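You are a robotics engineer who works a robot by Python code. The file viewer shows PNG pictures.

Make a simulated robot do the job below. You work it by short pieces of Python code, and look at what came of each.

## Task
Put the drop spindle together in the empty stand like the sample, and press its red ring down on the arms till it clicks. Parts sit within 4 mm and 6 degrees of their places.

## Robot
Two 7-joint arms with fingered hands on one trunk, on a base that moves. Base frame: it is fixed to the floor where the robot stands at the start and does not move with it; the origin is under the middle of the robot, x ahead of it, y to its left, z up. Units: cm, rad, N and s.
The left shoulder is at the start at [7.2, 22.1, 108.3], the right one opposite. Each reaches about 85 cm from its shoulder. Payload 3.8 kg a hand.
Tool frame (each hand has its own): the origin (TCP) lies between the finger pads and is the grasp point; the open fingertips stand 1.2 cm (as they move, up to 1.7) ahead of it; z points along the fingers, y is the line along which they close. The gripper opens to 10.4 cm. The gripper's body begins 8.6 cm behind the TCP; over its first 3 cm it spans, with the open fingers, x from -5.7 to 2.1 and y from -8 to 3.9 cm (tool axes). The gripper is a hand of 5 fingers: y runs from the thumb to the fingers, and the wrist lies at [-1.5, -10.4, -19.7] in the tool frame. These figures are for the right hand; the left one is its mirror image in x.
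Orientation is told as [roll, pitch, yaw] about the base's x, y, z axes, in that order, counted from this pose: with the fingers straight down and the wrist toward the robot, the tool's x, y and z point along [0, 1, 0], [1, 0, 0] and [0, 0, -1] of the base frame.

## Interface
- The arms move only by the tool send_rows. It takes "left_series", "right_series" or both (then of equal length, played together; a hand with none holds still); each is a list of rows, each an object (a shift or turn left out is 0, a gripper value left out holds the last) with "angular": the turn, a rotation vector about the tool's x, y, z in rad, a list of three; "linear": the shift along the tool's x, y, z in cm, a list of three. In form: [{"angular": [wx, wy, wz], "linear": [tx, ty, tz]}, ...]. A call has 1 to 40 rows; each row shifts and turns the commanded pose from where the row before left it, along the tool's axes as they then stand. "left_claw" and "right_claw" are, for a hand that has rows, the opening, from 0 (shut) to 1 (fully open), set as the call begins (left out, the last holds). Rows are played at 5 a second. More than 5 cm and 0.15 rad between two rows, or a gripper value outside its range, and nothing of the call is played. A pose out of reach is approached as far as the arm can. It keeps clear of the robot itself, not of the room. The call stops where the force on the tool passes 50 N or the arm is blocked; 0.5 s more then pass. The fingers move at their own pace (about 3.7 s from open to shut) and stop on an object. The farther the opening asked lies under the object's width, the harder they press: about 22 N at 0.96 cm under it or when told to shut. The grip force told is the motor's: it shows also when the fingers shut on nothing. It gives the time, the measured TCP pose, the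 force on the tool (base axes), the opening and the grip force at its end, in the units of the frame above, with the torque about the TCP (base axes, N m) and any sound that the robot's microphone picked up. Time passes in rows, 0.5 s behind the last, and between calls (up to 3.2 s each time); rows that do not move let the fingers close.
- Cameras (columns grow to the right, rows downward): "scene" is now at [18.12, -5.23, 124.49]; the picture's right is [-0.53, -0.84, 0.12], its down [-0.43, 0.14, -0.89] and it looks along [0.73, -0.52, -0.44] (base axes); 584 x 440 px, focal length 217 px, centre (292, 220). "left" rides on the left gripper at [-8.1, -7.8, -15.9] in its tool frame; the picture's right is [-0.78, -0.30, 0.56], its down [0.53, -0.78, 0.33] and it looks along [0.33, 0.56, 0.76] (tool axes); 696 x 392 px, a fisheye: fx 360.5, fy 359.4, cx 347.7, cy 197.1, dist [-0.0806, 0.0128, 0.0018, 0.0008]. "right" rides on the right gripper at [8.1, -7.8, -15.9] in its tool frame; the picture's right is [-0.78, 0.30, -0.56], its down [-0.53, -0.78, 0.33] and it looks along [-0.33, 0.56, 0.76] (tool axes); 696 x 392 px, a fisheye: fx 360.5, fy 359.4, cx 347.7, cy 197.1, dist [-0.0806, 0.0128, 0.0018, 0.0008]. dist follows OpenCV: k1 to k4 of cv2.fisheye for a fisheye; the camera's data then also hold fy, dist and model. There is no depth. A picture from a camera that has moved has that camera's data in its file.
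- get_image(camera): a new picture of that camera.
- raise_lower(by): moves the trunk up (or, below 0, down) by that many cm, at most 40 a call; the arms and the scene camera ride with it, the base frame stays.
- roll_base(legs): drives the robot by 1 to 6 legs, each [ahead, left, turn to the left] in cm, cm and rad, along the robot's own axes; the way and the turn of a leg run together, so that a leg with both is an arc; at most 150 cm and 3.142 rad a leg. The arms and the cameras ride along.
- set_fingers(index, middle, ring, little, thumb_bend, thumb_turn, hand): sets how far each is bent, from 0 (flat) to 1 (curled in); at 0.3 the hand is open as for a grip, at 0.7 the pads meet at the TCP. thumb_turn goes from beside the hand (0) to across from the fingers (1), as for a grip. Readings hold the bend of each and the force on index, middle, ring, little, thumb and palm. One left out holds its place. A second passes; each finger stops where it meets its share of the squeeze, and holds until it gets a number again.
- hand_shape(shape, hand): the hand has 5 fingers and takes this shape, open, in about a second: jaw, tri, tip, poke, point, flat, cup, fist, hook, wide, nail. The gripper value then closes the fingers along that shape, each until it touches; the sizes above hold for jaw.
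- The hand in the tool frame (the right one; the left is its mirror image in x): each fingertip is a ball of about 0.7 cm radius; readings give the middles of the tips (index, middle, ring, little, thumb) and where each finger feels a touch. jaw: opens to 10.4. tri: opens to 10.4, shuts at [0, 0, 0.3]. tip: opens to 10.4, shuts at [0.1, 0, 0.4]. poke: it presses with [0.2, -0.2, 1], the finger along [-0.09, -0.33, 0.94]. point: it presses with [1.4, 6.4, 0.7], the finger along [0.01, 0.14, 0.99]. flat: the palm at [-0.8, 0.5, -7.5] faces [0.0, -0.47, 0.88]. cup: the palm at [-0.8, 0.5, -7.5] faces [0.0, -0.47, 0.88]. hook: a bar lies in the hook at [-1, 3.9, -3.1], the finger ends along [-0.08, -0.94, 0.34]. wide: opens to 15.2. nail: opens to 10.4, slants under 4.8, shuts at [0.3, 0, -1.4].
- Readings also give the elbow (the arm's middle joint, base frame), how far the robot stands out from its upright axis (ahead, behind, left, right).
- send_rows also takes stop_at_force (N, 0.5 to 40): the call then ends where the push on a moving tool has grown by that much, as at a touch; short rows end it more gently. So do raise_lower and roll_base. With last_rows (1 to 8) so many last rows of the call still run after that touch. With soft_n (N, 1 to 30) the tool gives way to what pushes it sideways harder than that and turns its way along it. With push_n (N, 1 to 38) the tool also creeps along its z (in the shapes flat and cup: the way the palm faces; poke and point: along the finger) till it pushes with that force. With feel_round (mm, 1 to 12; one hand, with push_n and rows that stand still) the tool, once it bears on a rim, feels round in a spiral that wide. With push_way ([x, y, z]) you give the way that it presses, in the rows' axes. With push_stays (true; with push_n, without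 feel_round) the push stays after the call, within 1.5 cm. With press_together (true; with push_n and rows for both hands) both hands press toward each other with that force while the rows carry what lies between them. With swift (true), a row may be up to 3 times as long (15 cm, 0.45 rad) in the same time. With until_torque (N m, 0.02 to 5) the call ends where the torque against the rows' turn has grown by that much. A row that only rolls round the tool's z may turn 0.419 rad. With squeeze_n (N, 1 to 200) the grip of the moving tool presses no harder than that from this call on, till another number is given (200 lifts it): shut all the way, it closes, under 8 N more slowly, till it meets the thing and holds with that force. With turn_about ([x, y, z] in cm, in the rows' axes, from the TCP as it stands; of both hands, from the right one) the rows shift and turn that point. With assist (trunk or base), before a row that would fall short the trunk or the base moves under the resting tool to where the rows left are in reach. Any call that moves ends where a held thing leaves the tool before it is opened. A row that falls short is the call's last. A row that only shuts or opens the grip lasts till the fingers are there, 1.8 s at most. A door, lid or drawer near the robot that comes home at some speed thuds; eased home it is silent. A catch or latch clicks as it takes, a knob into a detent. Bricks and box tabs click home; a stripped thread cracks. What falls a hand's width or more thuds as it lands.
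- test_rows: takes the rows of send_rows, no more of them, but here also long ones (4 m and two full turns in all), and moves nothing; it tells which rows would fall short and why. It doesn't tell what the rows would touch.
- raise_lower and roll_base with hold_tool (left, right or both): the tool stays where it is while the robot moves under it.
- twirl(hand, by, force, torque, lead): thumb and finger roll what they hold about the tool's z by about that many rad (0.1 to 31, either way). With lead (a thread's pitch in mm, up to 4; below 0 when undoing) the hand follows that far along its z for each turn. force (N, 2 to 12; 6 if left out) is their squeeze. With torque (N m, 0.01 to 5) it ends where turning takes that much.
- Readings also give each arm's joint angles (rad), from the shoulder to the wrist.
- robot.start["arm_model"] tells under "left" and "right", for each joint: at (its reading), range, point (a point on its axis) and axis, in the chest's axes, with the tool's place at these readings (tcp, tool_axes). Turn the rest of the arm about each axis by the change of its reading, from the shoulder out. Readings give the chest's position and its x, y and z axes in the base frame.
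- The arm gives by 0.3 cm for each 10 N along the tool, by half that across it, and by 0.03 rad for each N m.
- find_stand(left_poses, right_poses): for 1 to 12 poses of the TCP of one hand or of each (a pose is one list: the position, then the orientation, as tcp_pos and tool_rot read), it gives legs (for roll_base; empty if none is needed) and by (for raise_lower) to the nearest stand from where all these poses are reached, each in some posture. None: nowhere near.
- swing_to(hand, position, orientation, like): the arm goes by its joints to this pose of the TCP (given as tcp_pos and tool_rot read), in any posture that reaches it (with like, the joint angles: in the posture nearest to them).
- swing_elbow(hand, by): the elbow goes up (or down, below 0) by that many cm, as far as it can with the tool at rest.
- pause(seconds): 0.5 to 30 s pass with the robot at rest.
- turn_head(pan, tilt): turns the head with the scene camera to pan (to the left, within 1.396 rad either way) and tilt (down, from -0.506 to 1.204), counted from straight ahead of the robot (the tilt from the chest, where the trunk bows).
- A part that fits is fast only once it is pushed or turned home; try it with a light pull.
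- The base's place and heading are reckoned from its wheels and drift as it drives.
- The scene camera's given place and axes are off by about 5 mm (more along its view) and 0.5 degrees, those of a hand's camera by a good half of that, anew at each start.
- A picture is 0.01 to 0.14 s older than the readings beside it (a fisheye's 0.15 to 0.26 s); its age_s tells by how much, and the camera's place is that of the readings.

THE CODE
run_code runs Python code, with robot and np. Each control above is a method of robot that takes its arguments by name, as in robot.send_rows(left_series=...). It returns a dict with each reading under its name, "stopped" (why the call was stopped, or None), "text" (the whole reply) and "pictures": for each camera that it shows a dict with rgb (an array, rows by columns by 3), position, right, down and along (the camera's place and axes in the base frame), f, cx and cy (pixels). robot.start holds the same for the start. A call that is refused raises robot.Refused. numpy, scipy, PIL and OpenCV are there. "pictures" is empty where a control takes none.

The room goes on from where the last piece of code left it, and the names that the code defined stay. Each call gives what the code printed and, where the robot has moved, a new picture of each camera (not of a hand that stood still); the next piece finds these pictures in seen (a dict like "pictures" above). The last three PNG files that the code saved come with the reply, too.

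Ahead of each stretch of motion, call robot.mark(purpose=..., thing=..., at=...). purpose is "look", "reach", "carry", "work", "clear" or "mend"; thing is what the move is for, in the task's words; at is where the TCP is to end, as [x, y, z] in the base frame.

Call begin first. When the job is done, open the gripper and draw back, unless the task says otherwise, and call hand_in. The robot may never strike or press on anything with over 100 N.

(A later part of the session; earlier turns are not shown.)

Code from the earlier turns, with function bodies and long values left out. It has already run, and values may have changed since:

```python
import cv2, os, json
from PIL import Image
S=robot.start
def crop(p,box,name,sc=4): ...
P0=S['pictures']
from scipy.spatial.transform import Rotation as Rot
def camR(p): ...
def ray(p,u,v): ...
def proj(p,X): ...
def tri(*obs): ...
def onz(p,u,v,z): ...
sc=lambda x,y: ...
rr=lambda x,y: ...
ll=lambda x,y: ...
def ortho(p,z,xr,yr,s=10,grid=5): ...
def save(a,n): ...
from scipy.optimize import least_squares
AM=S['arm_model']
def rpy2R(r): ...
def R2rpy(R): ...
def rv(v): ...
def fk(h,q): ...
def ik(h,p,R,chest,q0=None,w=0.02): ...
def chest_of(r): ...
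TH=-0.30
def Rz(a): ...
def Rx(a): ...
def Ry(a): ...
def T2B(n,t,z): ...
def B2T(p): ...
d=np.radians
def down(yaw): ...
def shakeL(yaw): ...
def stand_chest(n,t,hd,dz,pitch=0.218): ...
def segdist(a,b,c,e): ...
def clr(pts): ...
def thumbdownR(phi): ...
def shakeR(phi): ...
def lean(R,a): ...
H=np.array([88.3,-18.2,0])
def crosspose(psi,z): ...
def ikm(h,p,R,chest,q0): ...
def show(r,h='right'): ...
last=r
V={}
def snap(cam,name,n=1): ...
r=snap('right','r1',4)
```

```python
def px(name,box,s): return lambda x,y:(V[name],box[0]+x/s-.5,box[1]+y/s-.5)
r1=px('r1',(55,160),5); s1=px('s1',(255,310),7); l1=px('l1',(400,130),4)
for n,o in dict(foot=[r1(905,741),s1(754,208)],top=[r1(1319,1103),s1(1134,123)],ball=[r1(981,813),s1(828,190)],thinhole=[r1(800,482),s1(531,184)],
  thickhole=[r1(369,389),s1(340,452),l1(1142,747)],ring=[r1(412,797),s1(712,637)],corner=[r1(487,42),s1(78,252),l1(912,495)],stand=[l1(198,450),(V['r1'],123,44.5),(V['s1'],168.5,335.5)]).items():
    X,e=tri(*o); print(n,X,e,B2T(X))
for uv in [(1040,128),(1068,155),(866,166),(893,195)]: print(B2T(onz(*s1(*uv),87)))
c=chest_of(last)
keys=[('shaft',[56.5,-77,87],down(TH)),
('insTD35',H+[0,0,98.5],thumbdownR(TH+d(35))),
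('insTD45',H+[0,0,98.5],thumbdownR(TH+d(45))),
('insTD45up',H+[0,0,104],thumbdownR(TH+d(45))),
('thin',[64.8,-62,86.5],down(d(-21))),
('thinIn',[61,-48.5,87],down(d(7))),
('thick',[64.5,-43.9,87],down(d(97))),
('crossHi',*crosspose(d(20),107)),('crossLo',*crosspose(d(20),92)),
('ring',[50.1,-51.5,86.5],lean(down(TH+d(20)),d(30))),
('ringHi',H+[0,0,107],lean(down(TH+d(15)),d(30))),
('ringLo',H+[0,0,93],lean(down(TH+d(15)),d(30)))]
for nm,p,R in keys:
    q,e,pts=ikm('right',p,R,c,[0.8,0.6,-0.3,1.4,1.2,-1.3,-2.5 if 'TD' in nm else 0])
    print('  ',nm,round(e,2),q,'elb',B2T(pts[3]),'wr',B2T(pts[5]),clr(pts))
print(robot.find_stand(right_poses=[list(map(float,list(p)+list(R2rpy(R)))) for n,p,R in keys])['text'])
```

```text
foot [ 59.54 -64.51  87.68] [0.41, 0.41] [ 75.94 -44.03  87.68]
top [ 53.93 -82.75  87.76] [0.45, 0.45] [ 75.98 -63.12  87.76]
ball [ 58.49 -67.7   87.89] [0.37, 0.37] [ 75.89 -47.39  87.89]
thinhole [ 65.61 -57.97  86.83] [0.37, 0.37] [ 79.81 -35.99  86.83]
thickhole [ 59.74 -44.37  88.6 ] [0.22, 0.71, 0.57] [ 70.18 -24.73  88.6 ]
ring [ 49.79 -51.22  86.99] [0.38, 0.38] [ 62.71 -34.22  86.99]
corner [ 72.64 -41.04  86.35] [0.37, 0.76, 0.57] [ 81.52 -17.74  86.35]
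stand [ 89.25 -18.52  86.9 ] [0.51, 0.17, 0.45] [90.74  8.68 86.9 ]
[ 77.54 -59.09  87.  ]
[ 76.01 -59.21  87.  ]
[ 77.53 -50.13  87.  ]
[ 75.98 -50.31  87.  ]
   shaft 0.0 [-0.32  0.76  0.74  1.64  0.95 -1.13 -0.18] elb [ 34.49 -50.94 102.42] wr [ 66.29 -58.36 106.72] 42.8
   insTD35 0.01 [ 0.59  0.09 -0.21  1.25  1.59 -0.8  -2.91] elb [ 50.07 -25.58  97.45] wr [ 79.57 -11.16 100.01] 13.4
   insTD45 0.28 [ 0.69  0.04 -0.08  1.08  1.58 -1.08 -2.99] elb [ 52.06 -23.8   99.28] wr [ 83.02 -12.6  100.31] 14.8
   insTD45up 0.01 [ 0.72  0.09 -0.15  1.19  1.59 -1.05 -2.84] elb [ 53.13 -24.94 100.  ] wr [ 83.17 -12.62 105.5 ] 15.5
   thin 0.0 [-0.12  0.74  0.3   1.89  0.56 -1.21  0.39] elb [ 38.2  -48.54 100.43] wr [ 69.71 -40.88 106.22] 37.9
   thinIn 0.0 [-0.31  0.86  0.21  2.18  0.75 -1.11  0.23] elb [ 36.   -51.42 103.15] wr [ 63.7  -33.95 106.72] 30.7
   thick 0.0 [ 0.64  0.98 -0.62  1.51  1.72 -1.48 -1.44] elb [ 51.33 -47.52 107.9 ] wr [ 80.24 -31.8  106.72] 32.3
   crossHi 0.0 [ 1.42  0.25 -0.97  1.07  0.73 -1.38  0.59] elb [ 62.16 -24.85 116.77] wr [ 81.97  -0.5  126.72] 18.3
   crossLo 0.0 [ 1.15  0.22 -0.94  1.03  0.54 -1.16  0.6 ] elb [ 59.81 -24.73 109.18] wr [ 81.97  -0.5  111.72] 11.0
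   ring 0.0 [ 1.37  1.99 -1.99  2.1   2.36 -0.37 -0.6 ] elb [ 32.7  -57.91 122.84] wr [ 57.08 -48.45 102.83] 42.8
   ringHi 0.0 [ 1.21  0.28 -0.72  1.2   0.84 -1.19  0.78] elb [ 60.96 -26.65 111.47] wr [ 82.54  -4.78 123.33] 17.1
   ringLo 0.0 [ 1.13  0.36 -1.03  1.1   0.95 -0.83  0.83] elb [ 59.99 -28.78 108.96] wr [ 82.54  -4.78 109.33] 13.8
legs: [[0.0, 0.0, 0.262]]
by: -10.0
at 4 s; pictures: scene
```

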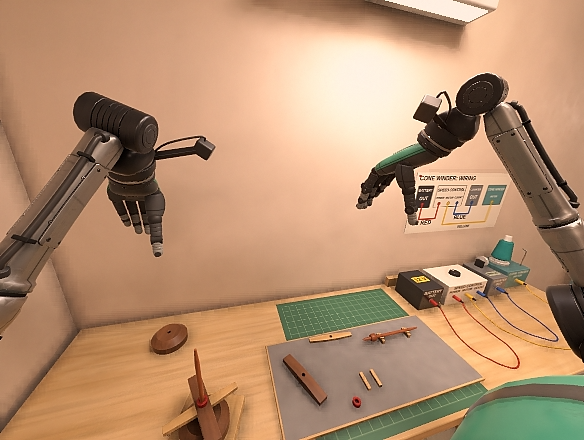

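```python
from scipy.interpolate import CubicSpline, PchipInterpolator
from scipy.spatial.transform import Slerp, RotationSpline
def pose(h,r=None):
    r=r or last; return np.array(r[h+'_tcp_pos'],float),rpy2R(r[h+'_tool_rot'])
CAMT={}
for h in('left','right'):
    p,R=pose(h,S); CAMT[h]=(R.T@(P0[h]['position']-p),R.T@camR(P0[h])); print(CAMT[h][0],CAMT[h][1].round(4))
def camat(h,p,R):
    c=dict(P0[h]); c['position']=p+R@CAMT[h][0]; M=R@CAMT[h][1]; c['right'],c['down'],c['along']=M.T; return c
def path(way,n=None,v=3.5,w=0.11,ease=True):
    P=np.array([a for a,b in way],float); Rs=Rot.from_matrix([b for a,b in way])
    seg=np.maximum(np.linalg.norm(np.diff(P,axis=0),axis=1)/v,(Rs[:-1].inv()*Rs[1:]).magnitude()/w)+1e-3
    s=np.r_[0,np.cumsum(seg)]
    if n is None: n=max(2,int(np.ceil(s[-1]+(2 if ease else 0))))
    st=np.ones(n)
    if ease and n>=5: st[[0,-1]]=.33; st[[1,-2]]=.7
    u=np.r_[0,np.cumsum(st)]/st.sum()*s[-1]; u[-1]=s[-1]
    return list(zip(PchipInterpolator(s,P)(u),(Slerp(s,Rs) if len(way)==2 else RotationSpline(s,Rs))(u).as_matrix()))
def rows(ps):
    return [dict(linear=[float(x) for x in R.T@(p2-p)],angular=[float(x) for x in Rot.from_matrix(R.T@R2).as_rotvec()]) for (p,R),(p2,R2) in zip(ps[:-1],ps[1:])]
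c=chest_of(last); qL=np.array(last['left_joint angles']); rg=np.array(AM['left']['range'])
tg=T2B(89.7,8.7,97)
def lp(q):
    a,B,pts=fk('left',q); return c[1]@a+c[0],c[1]@B,pts@c[1].T+c[0]
def f(q):
    p,R,pts=lp(q); cam=camat('left',p,R); uv=proj(cam,tg)[0]; C=B2T(cam['position'])
    hp=B2T(np.array([p+R@x for x in ([0,7,0],[0,-7,0],[5,6,-2],[5,0,-10],[1.5,-10.4,-19.7])]+[pts[3]]))
    m=np.minimum(q-rg[:,0],rg[:,1]-q)
    return np.r_[(uv-[520,190])/40,(C-[62,13,112])/3,np.maximum(0,hp[:,1]-22),np.maximum(0,17-np.hypot(hp[:,0]-89.7,hp[:,1]-8.7)),np.maximum(0,97-hp[:,2]),5*np.maximum(0,.3-m),.7*(q-qL)]
s=least_squares(f,qL); pL,RL,pts=lp(s.x); print(s.x,B2T(pL),R2rpy(RL),B2T(pts[[1,3,5]]),B2T(camat('left',pL,RL)['position']),proj(camat('left',pL,RL),[tg+[0,0,-9],tg+[0,0,12]]),clr(pts))
psL=path([pose('left'),(pL,RL)]); print(len(psL)); print(robot.test_rows(left_series=rows(psL))['text'])
q=qL
for p,R in psL:
    q,e,pts=ik('left',p,R,c,q); print(round(e,2),q,B2T(pts[3]),B2T(pts[5]),B2T(p),B2T(camat('left',p,R)['position']))
```

```text
[ -7.97  -7.87 -15.9 ] [[-0.78  0.53  0.33]
 [-0.3  -0.78  0.55]
 [ 0.55  0.33  0.76]]
[  7.97  -7.81 -15.87] [[-0.78 -0.54 -0.33]
 [ 0.3  -0.78  0.56]
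 [-0.56  0.33  0.76]]
[ 0.32 -0.42  0.03  2.28  0.1  -1.24 -0.86] [ 71.88  20.05 110.99] [ 0.47 -0.64 -0.66] [[ 20.39  13.65 121.39]
 [ 32.8    5.04  96.23]
 [ 51.13  19.69 119.33]] [ 55.05  11.07 114.7 ] [[583.97 198.52]
 [446.89  87.8 ]] 27.3
12
every row is in reach
left fingertips at the last pose, as now bent (base frame): [[78.5, -5.5, 114.0], [79.2, -4.1, 114.6], [79.6, -2.7, 115.5], [78.6, -1.3, 117.2], [71.3, 0.7, 107.2]]
0.0 [ 1.43 -0.22 -0.53  1.21  0.2  -1.92  0.61] [ 49.51  14.41 117.76] [ 70.03   2.21 140.44] [ 80.44   3.87 120.72] [ 75.28  -6.07 136.62]
0.0 [ 1.39 -0.2  -0.53  1.28  0.18 -1.92  0.59] [ 49.33  14.99 116.64] [ 69.22   2.67 139.81] [ 80.13   4.46 120.37] [ 74.43  -5.64 135.97]
0.0 [ 1.31 -0.15 -0.54  1.41  0.15 -1.91  0.54] [ 48.78  16.11 114.36] [ 67.53   3.69 138.42] [ 79.47   5.71 119.61] [ 72.62  -4.68 134.56]
0.0 [ 1.2  -0.1  -0.53  1.58  0.11 -1.88  0.46] [ 47.67  17.49 111.26] [ 65.16   5.24 136.33] [ 78.52   7.5  118.54] [ 70.09  -3.19 132.42]
0.0 [ 1.09 -0.04 -0.52  1.73  0.08 -1.83  0.38] [ 46.18  18.79 108.34] [ 62.86   6.93 134.14] [ 77.58   9.29 117.46] [ 67.63  -1.57 130.16]
0.0 [ 0.99  0.02 -0.5   1.86  0.06 -1.76  0.3 ] [ 44.29  20.02 105.58] [ 60.64   8.73 131.85] [ 76.63  11.07 116.39] [ 65.25   0.18 127.79]
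0.0 [ 0.88  0.08 -0.47  1.98  0.05 -1.67  0.21] [ 41.99  21.19 103.  ] [ 58.51  10.67 129.47] [ 75.69  12.86 115.32] [ 62.97   2.08 125.33]
0.0 [ 0.76  0.14 -0.43  2.08  0.07 -1.57  0.13] [ 39.26  22.32 100.65] [ 56.49  12.73 127.02] [ 74.74  14.64 114.24] [ 60.81   4.11 122.78]
0.0 [ 0.65  0.2  -0.38  2.17  0.1  -1.44  0.05] [36.13 23.42 98.62] [ 54.59  14.9  124.52] [ 73.8   16.43 113.17] [ 58.76   6.27 120.16]
0.0 [ 0.52  0.26 -0.31  2.24  0.15 -1.29 -0.04] [32.63 24.43 96.99] [ 52.82  17.2  121.98] [ 72.86  18.21 112.09] [ 56.86   8.57 117.49]
0.0 [ 0.43  0.31 -0.26  2.27  0.21 -1.18 -0.1 ] [30.03 25.05 96.12] [ 51.66  18.88 120.18] [ 72.19  19.46 111.34] [ 55.61  10.25 115.6 ]
0.0 [ 0.39  0.33 -0.23  2.28  0.23 -1.12 -0.13] [28.78 25.4  95.83] [ 51.14  19.68 119.33] [ 71.88  20.05 110.99] [ 55.05  11.07 114.7 ]
at 4 s; pictures: scene
```

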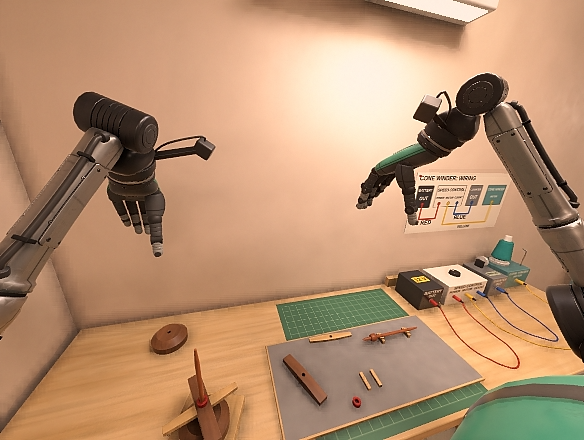

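```python
def keep(name,h,r=None,n=3):
    r=r or last; snap(h,name,n)
    if h!='scene': V[name]['tool']=pose(h,r); V[name]['tips']=np.array(r[h+'_fingertips'])
for nm,h in(('r1','right'),('l1','left')): V[nm]['tool']=pose(h); V[nm]['tips']=np.array(last[h+'_fingertips'])
Rg=lean(down(TH),d(15)); pg=T2B(76.2,-56.3,87.3)
pre=pg+[0,0,9]
robot.mark(purpose='reach',thing='shaft of the drop spindle',at=[float(x) for x in pg])
r=robot.hand_shape(shape='tri',hand='right'); last=r; print(r['right_fingertips'],r['right_bend'])
psR=path([pose('right'),(pre,Rg)],n=12); psL=path([pose('left'),(pL,RL)],n=12)
r=robot.send_rows(right_series=rows(psR[:7]),left_series=rows(psL[:7]),right_claw=0.7); last=r
show(r); show(r,'left'); print(B2T(r['left_elbow']))
keep('r2','right'); keep('l2','left'); keep('s2','scene')
```

```text
[[0.91, 5.8, 0.29], [-0.92, 5.82, 0.41], [-2.49, -0.71, -5.26], [-3.74, -0.83, -5.63], [0.06, -5.92, 0.24]] [0.31, 0.3, 0.93, 0.93, 0.3, 0.97]
stopped: None t 7.9
  tcp_pos [56.57, -68.07, 111.62]
  tool_rot [0.132, -0.012, -0.151]
  contact_force [-0.2, -0.2, 0.1]
  ft_torque [0.0, -0.01, -0.01]
  grip_width 7.23
  finger_force 0.0
  finger forces [0.1, 0.0, 0.1, 0.0, 0.0, 0.1]
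  fingertips [[0.89, 4.29, 0.38], [-0.92, 4.3, 0.47], [-2.51, -0.7, -5.5], [-3.68, -0.78, -6.18], [0.01, -4.5, 0.38]]
  joint angles [-0.058, 0.991, 0.946, 1.909, 1.23, -1.751, 0.058]
  elbow [23.61, -63.27, 107.68]
  + left joints allow a turn about the tool's z of [3.491, -0.698]
  + right joints allow a turn about the tool's z of [1.396, -1.396]
stopped: None t 7.9
  tcp_pos [76.36, -11.29, 115.75]
  tool_rot [0.165, -0.355, -0.27]
  contact_force [0.7, -0.6, -0.3]
  ft_torque [0.01, -0.01, -0.01]
  grip_width 10.37
  finger_force 0.1
  finger forces [0.1, 0.1, 0.0, 0.0, 0.0, 0.1]
  fingertips [[-0.53, 5.79, 0.32], [1.05, 5.91, 0.38], [2.78, 5.98, 0.08], [4.27, 5.64, -1.91], [0.0, -5.89, 0.21]]
  joint angles [1.162, 0.36, -0.77, 1.923, 0.379, -1.644, 0.599]
  elbow [49.34, 15.25, 110.12]
  + left joints allow a turn about the tool's z of [3.491, -0.698]
  + right joints allow a turn about the tool's z of [1.396, -1.396]
[ 42.63  29.15 110.12]
at 8 s; pictures: scene, right, left
```

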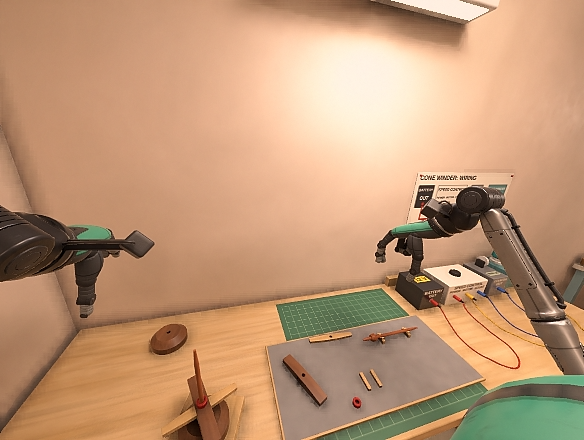

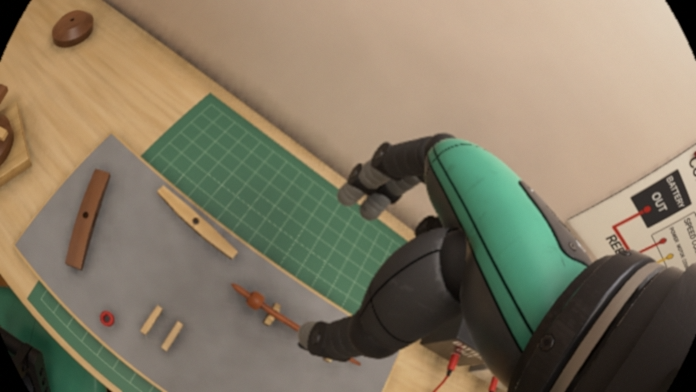

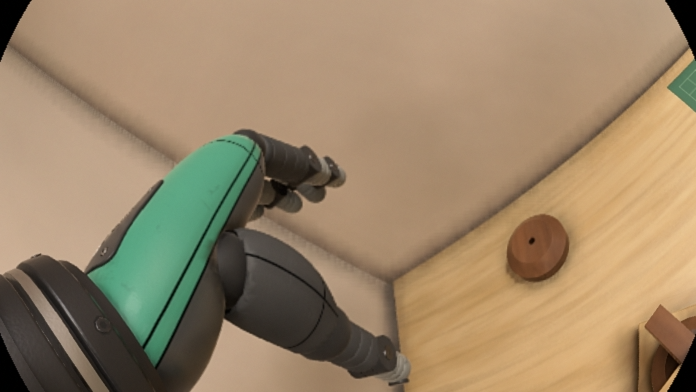

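```python
c=chest_of(last)
qt,e,pts=ik('left',pL,RL,c,[0.35,-0.1,-0.1,2.28,0.15,-1.2,-0.55]); print(qt,e,B2T(pts[3]))
q0=np.array(last['left_joint angles'])
for s_ in np.linspace(0,1,6):
    p,R,pts=lp(q0+(qt-q0)*s_); print(B2T(pts[3]),B2T(pts[5]),B2T(p),B2T(camat('left',p,R)['position']))
print(last['text'][-420:])
```

```text
[ 0.32 -0.08 -0.08  2.29  0.18 -1.2  -0.54] 6.236036829037437e-07 [30.91 13.95 93.98]
[ 42.78  29.1  110.27] [ 59.76   9.51 130.57] [ 76.34  11.78 115.73] [ 64.29   0.94 126.47]
[ 41.87  26.51 106.  ] [ 58.3   10.03 129.3 ] [ 75.87   9.22 115.48] [ 61.39   0.78 125.34]
[ 40.12  23.66 102.06] [ 56.89  11.62 127.72] [ 75.4    8.84 115.47] [ 59.23   2.09 123.9 ]
[37.63 20.59 98.64] [ 55.39  14.   125.58] [ 74.86  10.7  115.08] [ 57.7    4.46 121.76]
[34.51 17.33 95.9 ] [ 53.56  16.81 122.76] [ 73.89  14.6  113.7 ] [ 56.48   7.53 118.71]
[30.91 13.95 93.98] [ 51.14  19.69 119.33] [ 71.89  20.05 110.99] [ 55.05  11.07 114.7 ]
68]
left joints allow a turn about the tool's z of: [3.491, -0.698]
right joints allow a turn about the tool's z of: [1.396, -1.396]
trunk travel left (down, up): [-28.9, 16.8]
robot x, y, heading: [20.46, -14.98, -0.004]
stands out: [62.9, 36.8, 37.4, 60.4]
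chest position: [19.66, -15.3, 121.72]
chest axes: [[0.9972, -0.0007, -0.0752], [0.0007, 1.0, 0.0001], [0.0752, -0.0001, 0.9972]]
head pan, tilt: [-0.569, 0.272]
at 8 s; pictures: none, as the robot has not moved
```

```python
print('left tracking',psL[6][0]-pose('left')[0],R2rpy(psL[6][1]).round(3))
robot.mark(purpose='clear',thing='empty stand',at=[float(x) for x in pL])
r=robot.swing_to(hand='left',position=[float(x) for x in pL],orientation=[float(x) for x in R2rpy(RL)],like=[float(x) for x in qt]); last=r
show(r,'left'); print(B2T(r['left_elbow']))
robot.mark(purpose='reach',thing='shaft of the drop spindle',at=[float(x) for x in pg])
r=robot.send_rows(right_series=rows(psR[6:]),right_claw=0.45); last=r
show(r); print(pre,R2rpy(Rg).round(3)); print(B2T(r['left_elbow']))
keep('r3','right'); keep('l3','left'); keep('s3','scene')
crop(V['r3'],(0,120,400,392),'a.png',4)
```

```text
left tracking [0.09 0.14 0.02] [ 0.17 -0.36 -0.27]
stopped: stopped (left hand): the arm was blocked (forearm on something outside); the commanded pose is now the measured one t 8.8
  tcp_pos [76.48, -11.25, 115.84]
  tool_rot [0.173, -0.368, -0.274]
  contact_force [0.1, 0.4, 0.1]
  ft_torque [0.02, -0.01, -0.01]
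  grip_width 10.37
  finger_force 0.1
  finger forces [0.0, 0.0, 0.0, 0.0, 0.0, 0.0]
  fingertips [[-0.53, 5.79, 0.32], [1.05, 5.91, 0.38], [2.78, 5.98, 0.08], [4.27, 5.64, -1.91], [0.0, -5.89, 0.21]]
  joint angles [1.161, 0.37, -0.773, 1.93, 0.374, -1.632, 0.599]
  elbow [49.41, 15.69, 110.32]
  + the left forearm leant on something, up to 15 N 
  + stops so far 1
  + stopped (left hand) the arm was blocked (forearm on something outside); the commanded pose is now the measured one
[ 42.57  29.59 110.32]
stopped: None t 10.3
  tcp_pos [56.08, -76.42, 96.16]
  tool_rot [0.265, -0.008, -0.298]
  contact_force [-0.8, 0.1, 1.2]
  ft_torque [0.02, 0.04, 0.05]
  grip_width 4.65
  finger_force 0.1
  finger forces [0.1, 0.0, 0.1, 0.1, 0.1, 0.0]
  fingertips [[0.86, 3.0, 0.37], [-1.02, 2.94, 0.45], [-2.51, -0.7, -5.5], [-3.58, -0.78, -6.1], [-0.01, -3.09, 0.29]]
  joint angles [-0.115, 0.761, 0.929, 1.607, 1.107, -1.485, -0.199]
  elbow [21.87, -59.32, 102.05]
  + right joints allow a turn about the tool's z of [2.094, -1.396]
  + the left forearm leant on something, up to 10 N 
  + stops so far 1
[ 56.16 -76.3   96.3 ] [ 0.26  0.   -0.3 ]
[ 42.57  29.59 110.32]
at 10 s; pictures: scene, right, a.png
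```

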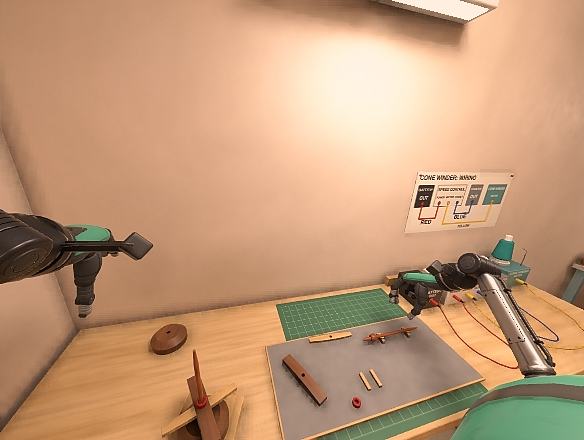

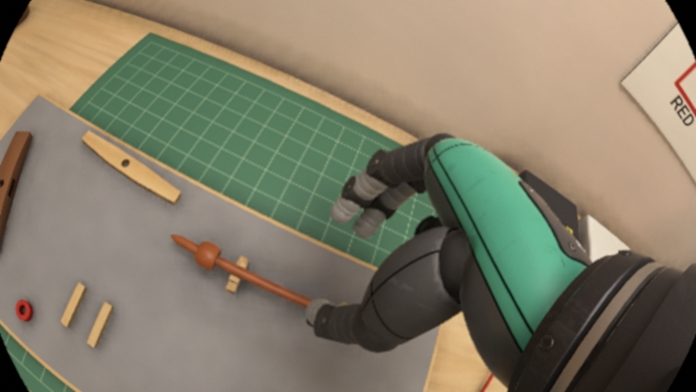

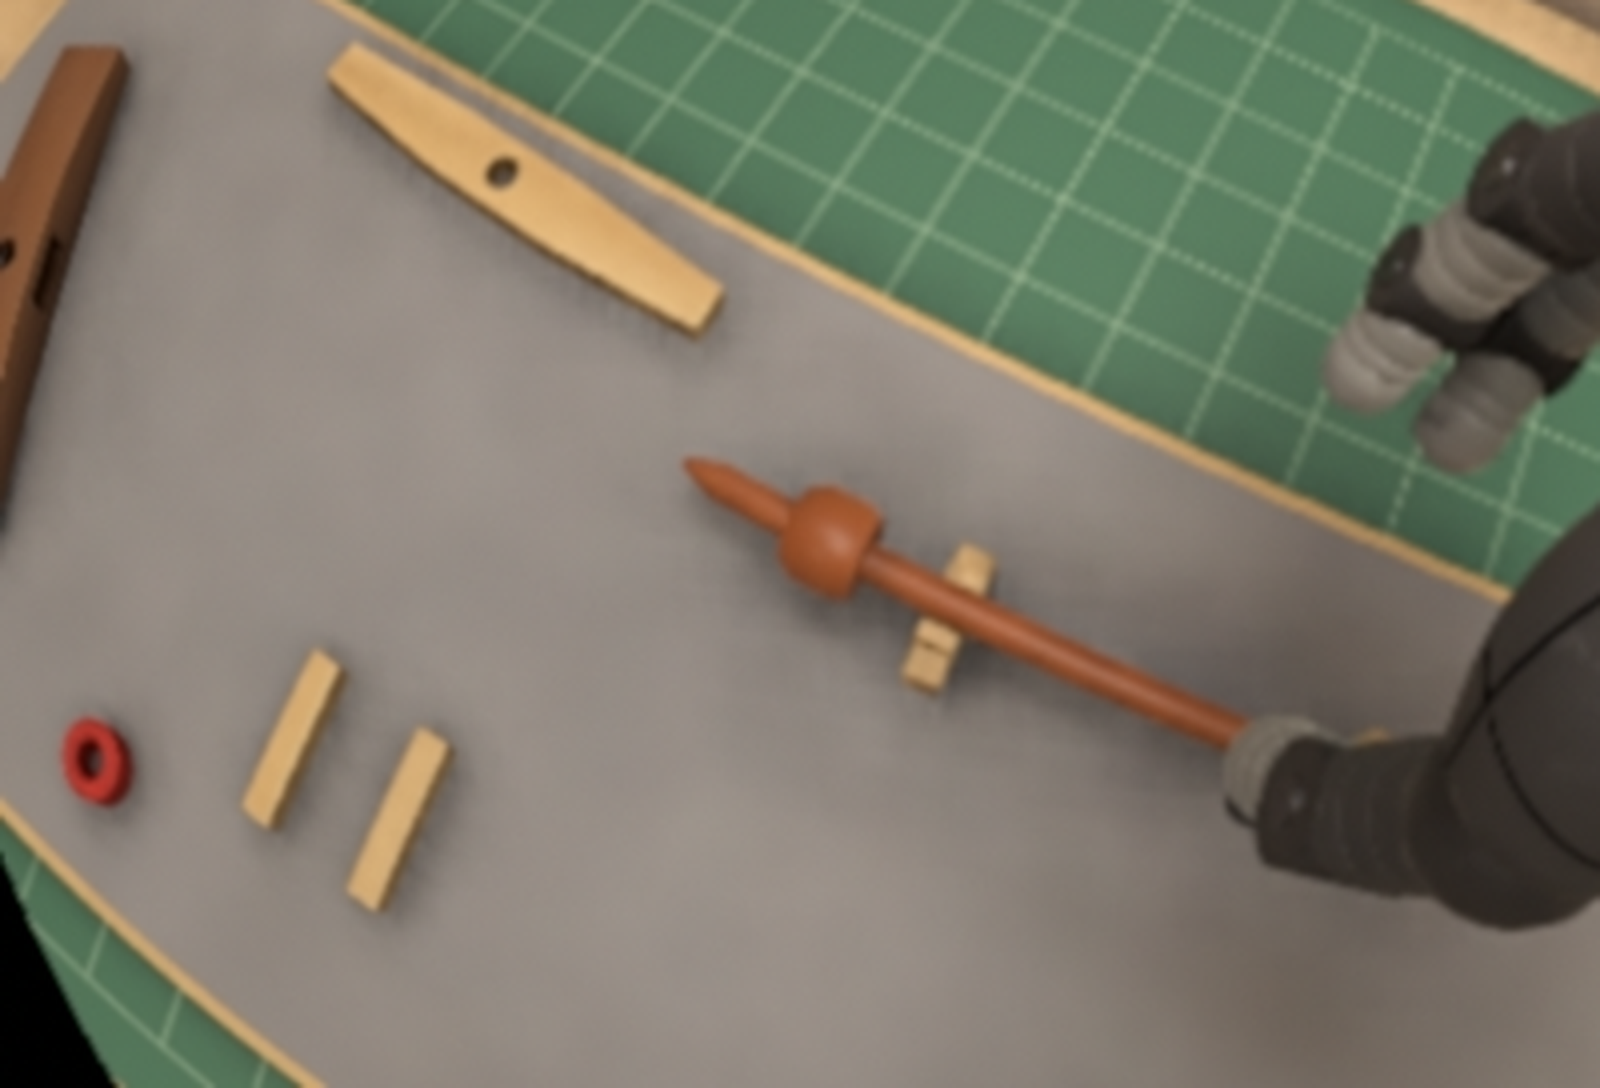

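```python
robot.mark(purpose='mend',thing='left elbow off the wall',at=[float(x) for x in pose('left')[0]])
r=robot.swing_elbow(hand='left',by=-7.5); last=r
show(r,'left'); print(B2T(r['left_elbow'])); show(r)
```

```text
stopped: None t 11.5
  tcp_pos [76.52, -11.27, 115.81]
  tool_rot [0.171, -0.365, -0.273]
  contact_force [1.8, -0.1, -0.4]
  ft_torque [0.0, -0.04, 0.02]
  grip_width 10.37
  finger_force 0.1
  finger forces [0.0, 0.0, 0.0, 0.1, 0.0, 0.0]
  fingertips [[-0.53, 5.79, 0.32], [1.05, 5.91, 0.38], [2.78, 5.98, 0.08], [4.27, 5.64, -1.91], [0.0, -5.89, 0.21]]
  joint angles [0.874, -0.051, -0.421, 1.929, -0.047, -1.707, 0.148]
  elbow [46.01, 4.2, 103.14]
  + the left forearm leant on something, up to 5 N 
  + stops so far 1
[ 42.71  17.61 103.14]
stopped: None t 11.5
  tcp_pos [56.13, -76.4, 96.19]
  tool_rot [0.263, -0.008, -0.298]
  contact_force [0.0, -1.1, 0.1]
  ft_torque [0.0, -0.03, -0.01]
  grip_width 4.65
  finger_force 0.0
  finger forces [0.1, 0.0, 0.0, 0.0, 0.1, 0.0]
  fingertips [[0.86, 3.0, 0.37], [-1.02, 2.94, 0.45], [-2.51, -0.7, -5.5], [-3.58, -0.78, -6.1], [-0.01, -3.09, 0.29]]
  joint angles [-0.115, 0.761, 0.927, 1.609, 1.105, -1.484, -0.199]
  elbow [21.87, -59.32, 102.05]
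  + the left forearm leant on something, up to 5 N 
  + stops so far 1
at 12 s; pictures: scene
```

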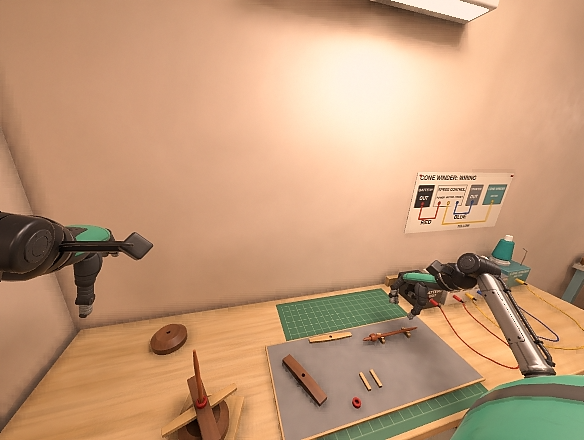

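```python
q0=np.array(last['left_joint angles'])
for s_ in np.linspace(0,1,4):
    p,R,pts=lp(q0+(qt-q0)*s_); print(B2T(pts[3]),B2T(pts[5]),B2T(p),B2T(camat('left',p,R)['position']))
keep('l2','left')
robot.mark(purpose='clear',thing='empty stand',at=[float(x) for x in pL])
r=robot.swing_to(hand='left',position=[float(x) for x in pL],orientation=[float(x) for x in R2rpy(RL)],like=[float(x) for x in qt]); last=r
show(r,'left'); print(B2T(r['left_elbow']))
prev=None
for i in range(4):
    p=robot.get_image(camera='left')['pictures']['left']; print(p['position'],p['along'].round(4).tolist(),p['age_s'],None if prev is None else np.std(prev-p['rgb'].astype(float))); prev=p['rgb'].astype(float)
print(V['r3']['position']); keep('r3','right'); print(V['r3']['position']); keep('l3','left'); keep('s3','scene')
```

```text
[ 43.09  17.62 103.08] [ 59.67   9.65 130.39] [ 76.41  11.96 115.73] [ 64.22   1.08 126.29]
[39.61 16.57 99.32] [ 57.6   13.31 126.7 ] [ 75.78  13.38 113.66] [ 61.18   4.25 122.7 ]
[35.51 15.33 96.25] [ 54.78  16.74 122.92] [ 74.35  16.14 112.11] [ 58.16   7.67 118.75]
[30.91 13.95 93.98] [ 51.14  19.69 119.33] [ 71.89  20.05 110.99] [ 55.05  11.07 114.7 ]
stopped: stopped (left hand): the arm was blocked (forearm on something outside); the commanded pose is now the measured one t 13.3
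  tcp_pos [78.11, -9.51, 119.43]
  tool_rot [0.432, -0.681, -0.454]
  contact_force [0.5, 1.2, -0.2]
  ft_torque [0.0, -0.02, -0.01]
  grip_width 10.37
  finger_force 0.1
  finger forces [0.0, 0.0, 0.0, 0.1, 0.0, 0.0]
  fingertips [[-0.53, 5.79, 0.32], [1.05, 5.91, 0.38], [2.78, 5.98, 0.08], [4.27, 5.64, -1.91], [0.0, -5.89, 0.21]]
  joint angles [0.981, 0.396, -0.698, 2.073, 0.044, -1.388, 0.422]
  elbow [46.94, 16.29, 106.06]
  + the left forearm leant on something, up to 55 N 
  + stops so far 2
  + stopped (left hand) the arm was blocked (forearm on something outside); the commanded pose is now the measured one
[ 40.03  29.43 106.06]
[ 60.06 -16.25 123.15] [0.9737, 0.2138, -0.0783] 0.182 None
[ 60.06 -16.25 123.15] [0.9737, 0.2138, -0.0783] 0.182 4.5100577731578015
[ 60.06 -16.25 123.15] [0.9737, 0.2138, -0.0783] 0.182 3.516692977391987
[ 60.06 -16.25 123.15] [0.9737, 0.2138, -0.0783] 0.182 1.6500926583438347
[ 49.62 -70.54 113.61]
[ 49.63 -70.61 113.56]
at 13 s; pictures: scene, left
```

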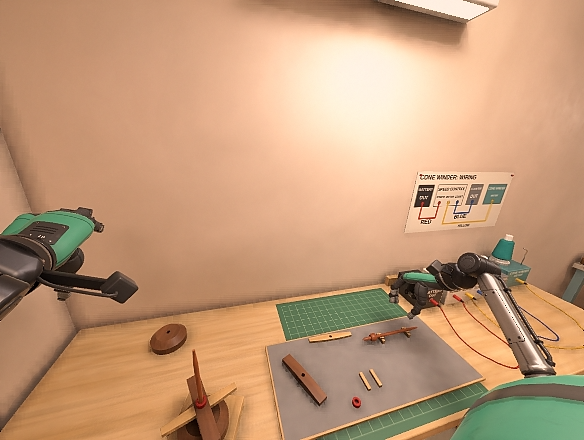

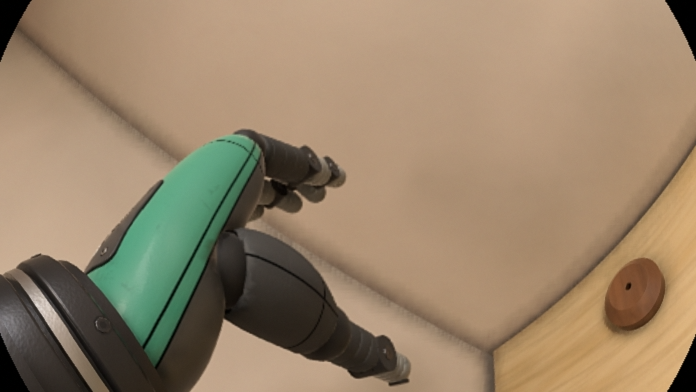

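```python
robot.mark(purpose='mend',thing='left elbow off the wall',at=[float(x) for x in pose('left')[0]])
r=robot.swing_elbow(hand='left',by=-8); last=r
show(r,'left'); print(B2T(r['left_elbow']),r['robot x, y, heading'],r['chest position']); print(r['right_tcp_pos'],r['right_tool_rot'])
old=V['r3']; keep('r3b','right'); keep('r3b','right')
a=cv2.cvtColor(old['rgb'],cv2.COLOR_RGB2GRAY)[100:360,40:300].astype(np.float32); b=cv2.cvtColor(V['r3b']['rgb'],cv2.COLOR_RGB2GRAY)[100:360,40:300].astype(np.float32)
print(cv2.phaseCorrelate(a,b),old['position'],V['r3b']['position'])
```

```text
stopped: None t 14.4
  tcp_pos [78.22, -9.35, 119.26]
  tool_rot [0.429, -0.677, -0.454]
  contact_force [-0.4, 0.3, -0.4]
  ft_torque [-0.01, 0.0, 0.03]
  grip_width 10.37
  finger_force 0.0
  finger forces [0.0, 0.0, 0.1, 0.0, 0.0, 0.1]
  fingertips [[-0.53, 5.79, 0.32], [1.05, 5.91, 0.38], [2.78, 5.98, 0.08], [4.27, 5.64, -1.91], [0.0, -5.89, 0.21]]
  joint angles [0.716, -0.045, -0.398, 2.072, -0.197, -1.354, -0.049]
  elbow [43.23, 4.22, 99.64]
  + the left forearm leant on something, up to 7 N 
  + stops so far 2
[40.05 16.81 99.64] [20.46, -14.98, -0.004] [19.68, -15.36, 121.6]
[56.12, -76.39, 96.15] [0.263, -0.008, -0.298]
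((0.6118958971663631, 0.44638171070815247), 0.9716474014512468) [ 49.63 -70.61 113.56] [ 49.71 -70.53 113.59]
at 14 s; pictures: scene
```

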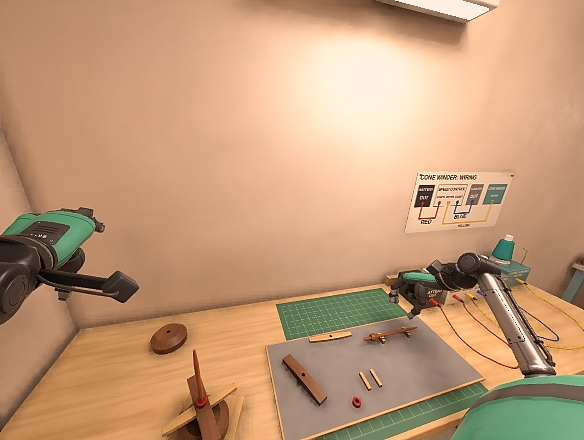

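```python
def snap(cam,name,n=3):
    prev=None
    for i in range(12):
        p=robot.get_image(camera=cam)['pictures'][cam]; a=p['rgb'].astype(np.float32)
        if prev is not None and i>=3 and np.std(a-prev)<1.35: break
        prev=a
    ims=[a]
    for k in range(n-1):
        p=robot.get_image(camera=cam)['pictures'][cam]; ims.append(p['rgb'].astype(np.float32))
    p=dict(p); p['rgb']=np.clip(np.mean(ims,0)+.5,0,255).astype(np.uint8); p['cam']=cam; p['tries']=i; V[name]=p
keep('l3','left'); keep('r3','right'); keep('s3','scene'); V.pop('r3b'); print([V[k]['tries'] for k in('l3','r3','s3')])
def orthoT(p,z,nr,tr,s=20):
    ns=nr[1]-np.arange(int((nr[1]-nr[0])*s))/s; ts=tr[1]-np.arange(int((tr[1]-tr[0])*s))/s
    T,N=np.meshgrid(ts,ns); pts=np.c_[N.ravel(),T.ravel(),np.full(N.size,z)]@Rz(TH).T
    uv=proj(p,pts).astype(np.float32)
    return cv2.remap(p['rgb'],uv[:,0].reshape(N.shape),uv[:,1].reshape(N.shape),cv2.INTER_CUBIC)
ims=[orthoT(V[k],85,(78,102),(-70,-20),14) for k in('r1','r2','r3','l1','s1','l2')]
save(np.vstack([np.hstack(ims[i:i+2]) for i in(0,2,4)]),'a.png')
tips=[]
for k,box in(('r1',(330,150,430,230)),('r2',(320,160,420,240)),('r3',(315,170,415,250)),('r1',(270,312,370,392)),('r2',(280,295,380,375)),('r3',(285,275,385,355))):
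    im=cv2.resize(V[k]['rgb'][box[1]:box[3],box[0]:box[2]],None,fx=5,fy=5,interpolation=cv2.INTER_CUBIC); cam=camat('right',np.zeros(3),np.eye(3))
    for t in V[k]['tips']:
        u=(proj(cam,t)[0]-box[:2]+.5)*5-.5; rad=0.7/np.linalg.norm(t-cam['position'])*360*5; cv2.circle(im,tuple(int(round(x)) for x in u),int(rad),(0,255,255),1)
    tips.append(im)
save(np.vstack([np.hstack(tips[:3]),np.hstack(tips[3:])]),'b.png')
```

```text
[5, 4, 3]
at 14 s; pictures: a.png, b.png
```

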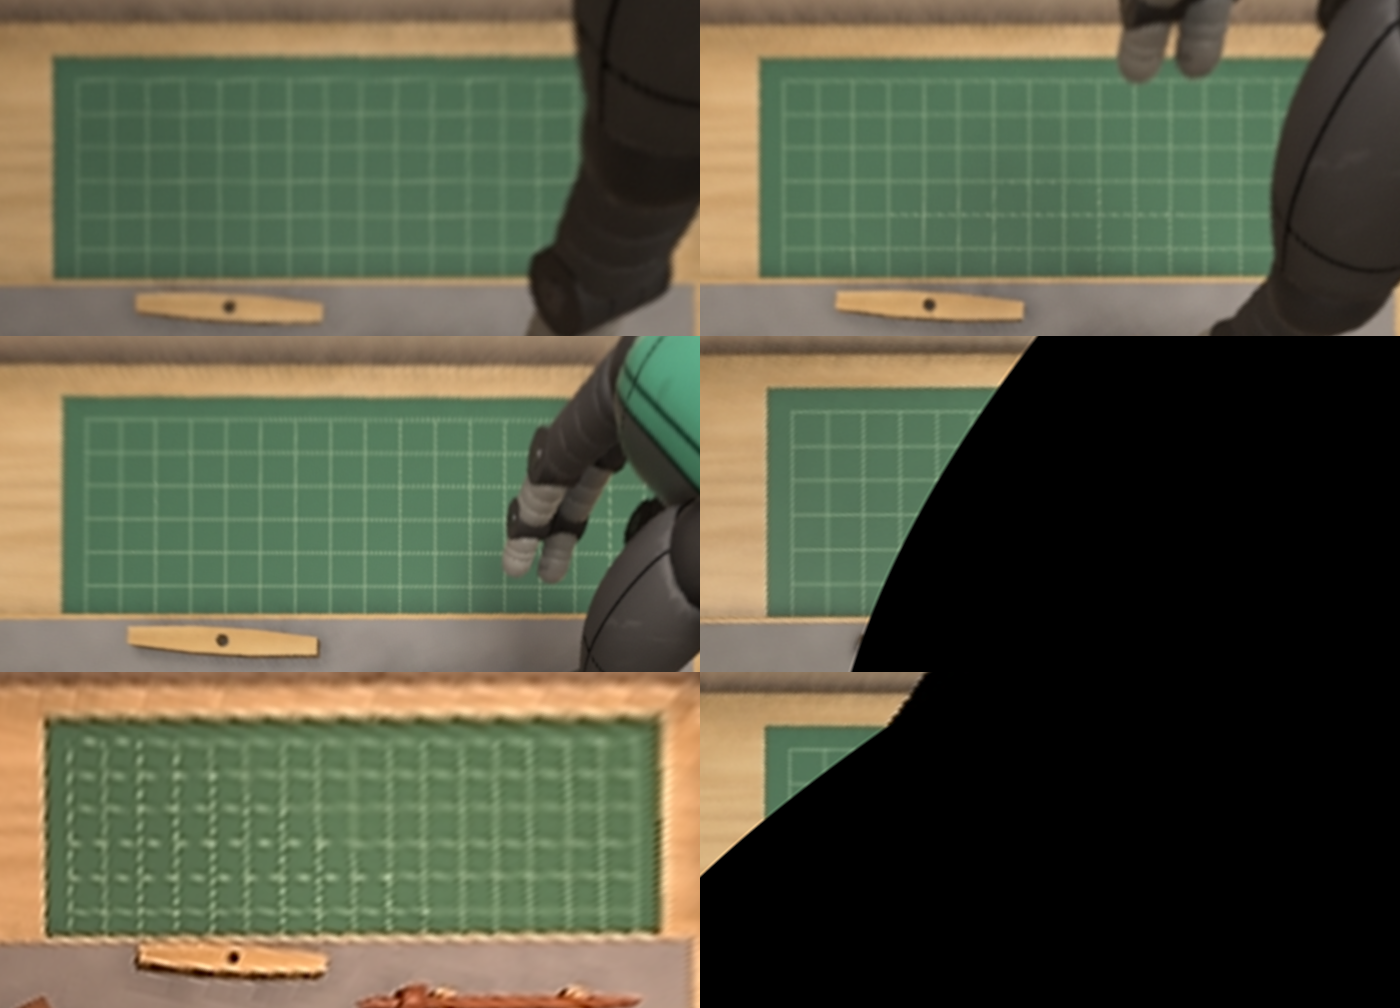

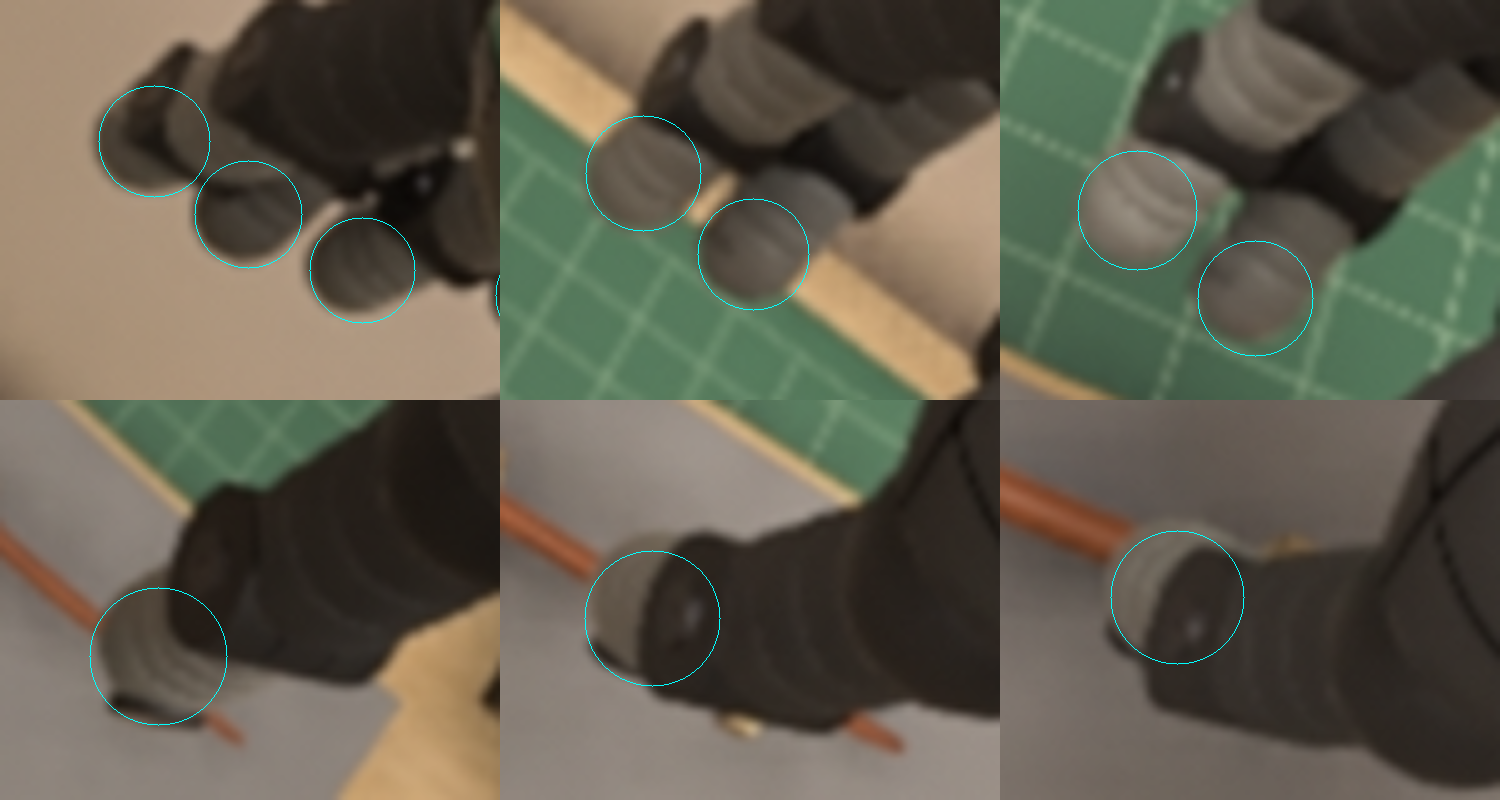

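```python
from scipy import ndimage as ndi
OBS={}  # view -> {point: (u,v,sigma)}
def gridfind(name,p,z,n0,t0,pn,pt,search=0.6,s=20):
    nr=(78,102);tr=(-70,-20); im=orthoT(p,z,nr,tr,s).astype(np.float32); g=im.mean(2)
    green=(im[...,1]>im[...,0]+8)&(im[...,1]>im[...,2]+8)&(im[...,1]-im[...,0]<55)
    hp=g-ndi.gaussian_filter(g,8)
    Hh=ndi.gaussian_filter(ndi.uniform_filter1d(hp,41,1),(1.8,.1)); Vv=ndi.gaussian_filter(ndi.uniform_filter1d(hp,41,0),(.1,1.8))
    out={}
    for i in range(6):
        for j in range(17):
            r0=int(round((nr[1]-(n0-i*pn))*s)); c0=int(round((tr[1]-(t0-j*pt))*s)); k=int(search*s)
            if green[r0-21:r0+22,c0-21:c0+22].mean()<.99: continue
            a=Hh[r0-k:r0+k+1,c0]; b=Vv[r0,c0-k:c0+k+1]; ia=a.argmax(); ib=b.argmax()
            if min(ia,ib)==0 or max(ia,ib)==2*k or min(a[ia],b[ib])<1.5: continue
            sub=lambda a,i:i+.5*(a[i-1]-a[i+1])/(a[i-1]-2*a[i]+a[i+1])
            X=T2B(nr[1]-(r0-k+sub(a,ia))/s,tr[1]-(c0-k+sub(b,ib))/s,z); u,v=proj(p,X)[0]; out[(i,j)]=(u,v,.35)
    OBS.setdefault(name,{}); OBS[name]={k:v for k,v in OBS[name].items() if not isinstance(k,tuple)}; OBS[name].update(out); return len(out)
for k,(x0,y0,dx,dy) in dict(r1=(77,79,35.5,34.1),r2=(83,80,35.2,33.7),r3=(86,84,34.9,33.2),l1=(92,75,36,34.7),s1=(69,71,35.6,33.7)).items():
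    print(k,gridfind(k,V[k],85,102-y0/14,-20-x0/14,dy/14,dx/14))
def blob(name,u,v,rad,kind='dark'):
    im=V[name]['rgb'].astype(float)
    for it in range(3):
        yy,xx=np.mgrid[:im.shape[0],:im.shape[1]]; dd=np.hypot(xx-u,yy-v); m=dd<=rad
        if kind=='dark':
            g=im[...,0]; bg=np.median(g[(dd>rad-1.2)&m]); w=np.clip((bg-g)/(bg-g[m].min()),0,1); w=np.clip((w-.2)/.45,0,1)*m
        u,v=(w*xx).sum()/w.sum(),(w*yy).sum()/w.sum()
    return u,v
def add(name,pt,uv,sig=.4): OBS.setdefault(name,{})[pt]=(uv[0],uv[1],sig)
r3=px('r3',(0,120),4)
for nm,pt,uv,rad in [('r1','thinhole',r1(800,482)[1:],4.5),('r2','thinhole',(195,220),5.5),('r3','thinhole',r3(502,172)[1:],6.5),('s1','thinhole',s1(531,184)[1:],2.6),
  ('r1','thickhole',r1(369,389)[1:],4.5),('r2','thickhole',(84.5,214),5.5),('s1','thickhole',s1(340,452)[1:],3),('l1','thickhole',l1(1142,747)[1:],5),
  ('r1','stand',(123,44.5),4),('r2','stand',(72,18.5),4.5),('s1','stand',(168.5,335.5),2.6),('l1','stand',l1(198,450)[1:],5.5),('l2','stand',(531,241),6),('l3','stand',(628,286),6)]:
    b=blob(nm,*uv,rad); add(nm,pt,b,.3); print(nm,pt,np.array(b)-uv)
def sheet(items,name,half=15,s=10,cols=5):
    T=[]
    for nm,uv,*lab in items:
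        u0,v0=int(round(uv[0]))-half,int(round(uv[1]))-half
        im=np.array(Image.fromarray(V[nm]['rgb']).crop((u0,v0,u0+2*half,v0+2*half)).resize((2*half*s,)*2,Image.BICUBIC))
        c_=(int((uv[0]-u0+.5)*s),int((uv[1]-v0+.5)*s)); cv2.drawMarker(im,c_,(0,255,255),cv2.MARKER_CROSS,14,1)
        cv2.putText(im,f'{nm} {lab[0] if lab else ""} {uv[0]:.1f},{uv[1]:.1f}',(3,14),0,.45,(0,255,255),1); im[-1]=0; im[:,-1]=0; T.append(im)
    while len(T)%cols: T.append(T[0]*0)
    save(np.vstack([np.hstack(T[i:i+cols]) for i in range(0,len(T),cols)]),name)
it=[('r1',r1(905,741)[1:],'foot'),('r2',(232.5,284),'foot'),('r3',r3(686,462)[1:],'foot'),('s1',s1(754,208)[1:],'foot'),
('r1',r1(1319,1103)[1:],'top'),('r2',(360,364),'top'),('s1',s1(1134,123)[1:],'top'),
('r1',r1(412,797)[1:],'ring'),('r2',(106,317.5),'ring'),('r3',r3(93,761)[1:],'ring'),('s1',s1(712,637)[1:],'ring'),
('r1',(236,145),'gc'),('r2',(211,92.5),'gc'),('r3',(149.5,32),'gc'),('l1',l1(909,43)[1:],'gc'),('s1',(275.5,305),'gc'),('l2',(667,88),'gc')]
sheet(it,'a.png')
```

```text
r1 82
r2 82
r3 75
l1 23
s1 100
r1 thinhole [0.12 0.16]
r2 thinhole [0.34 0.6 ]
r3 thinhole [-1.55 -0.06]
s1 thinhole [-0.08 -0.01]
r1 thickhole [-0.03  0.34]
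r2 thickhole [0.47 0.53]
s1 thickhole [-0.09  0.05]
l1 thickhole [0.01 0.36]
r1 stand [-1.02 -0.6 ]
r2 stand [-0.23  0.86]
s1 stand [ 0.25 -3.89]
l1 stand [0.09 0.02]
l2 stand [3.09 2.1 ]
l3 stand [-0.22 -0.95]
at 14 s; pictures: a.png
```

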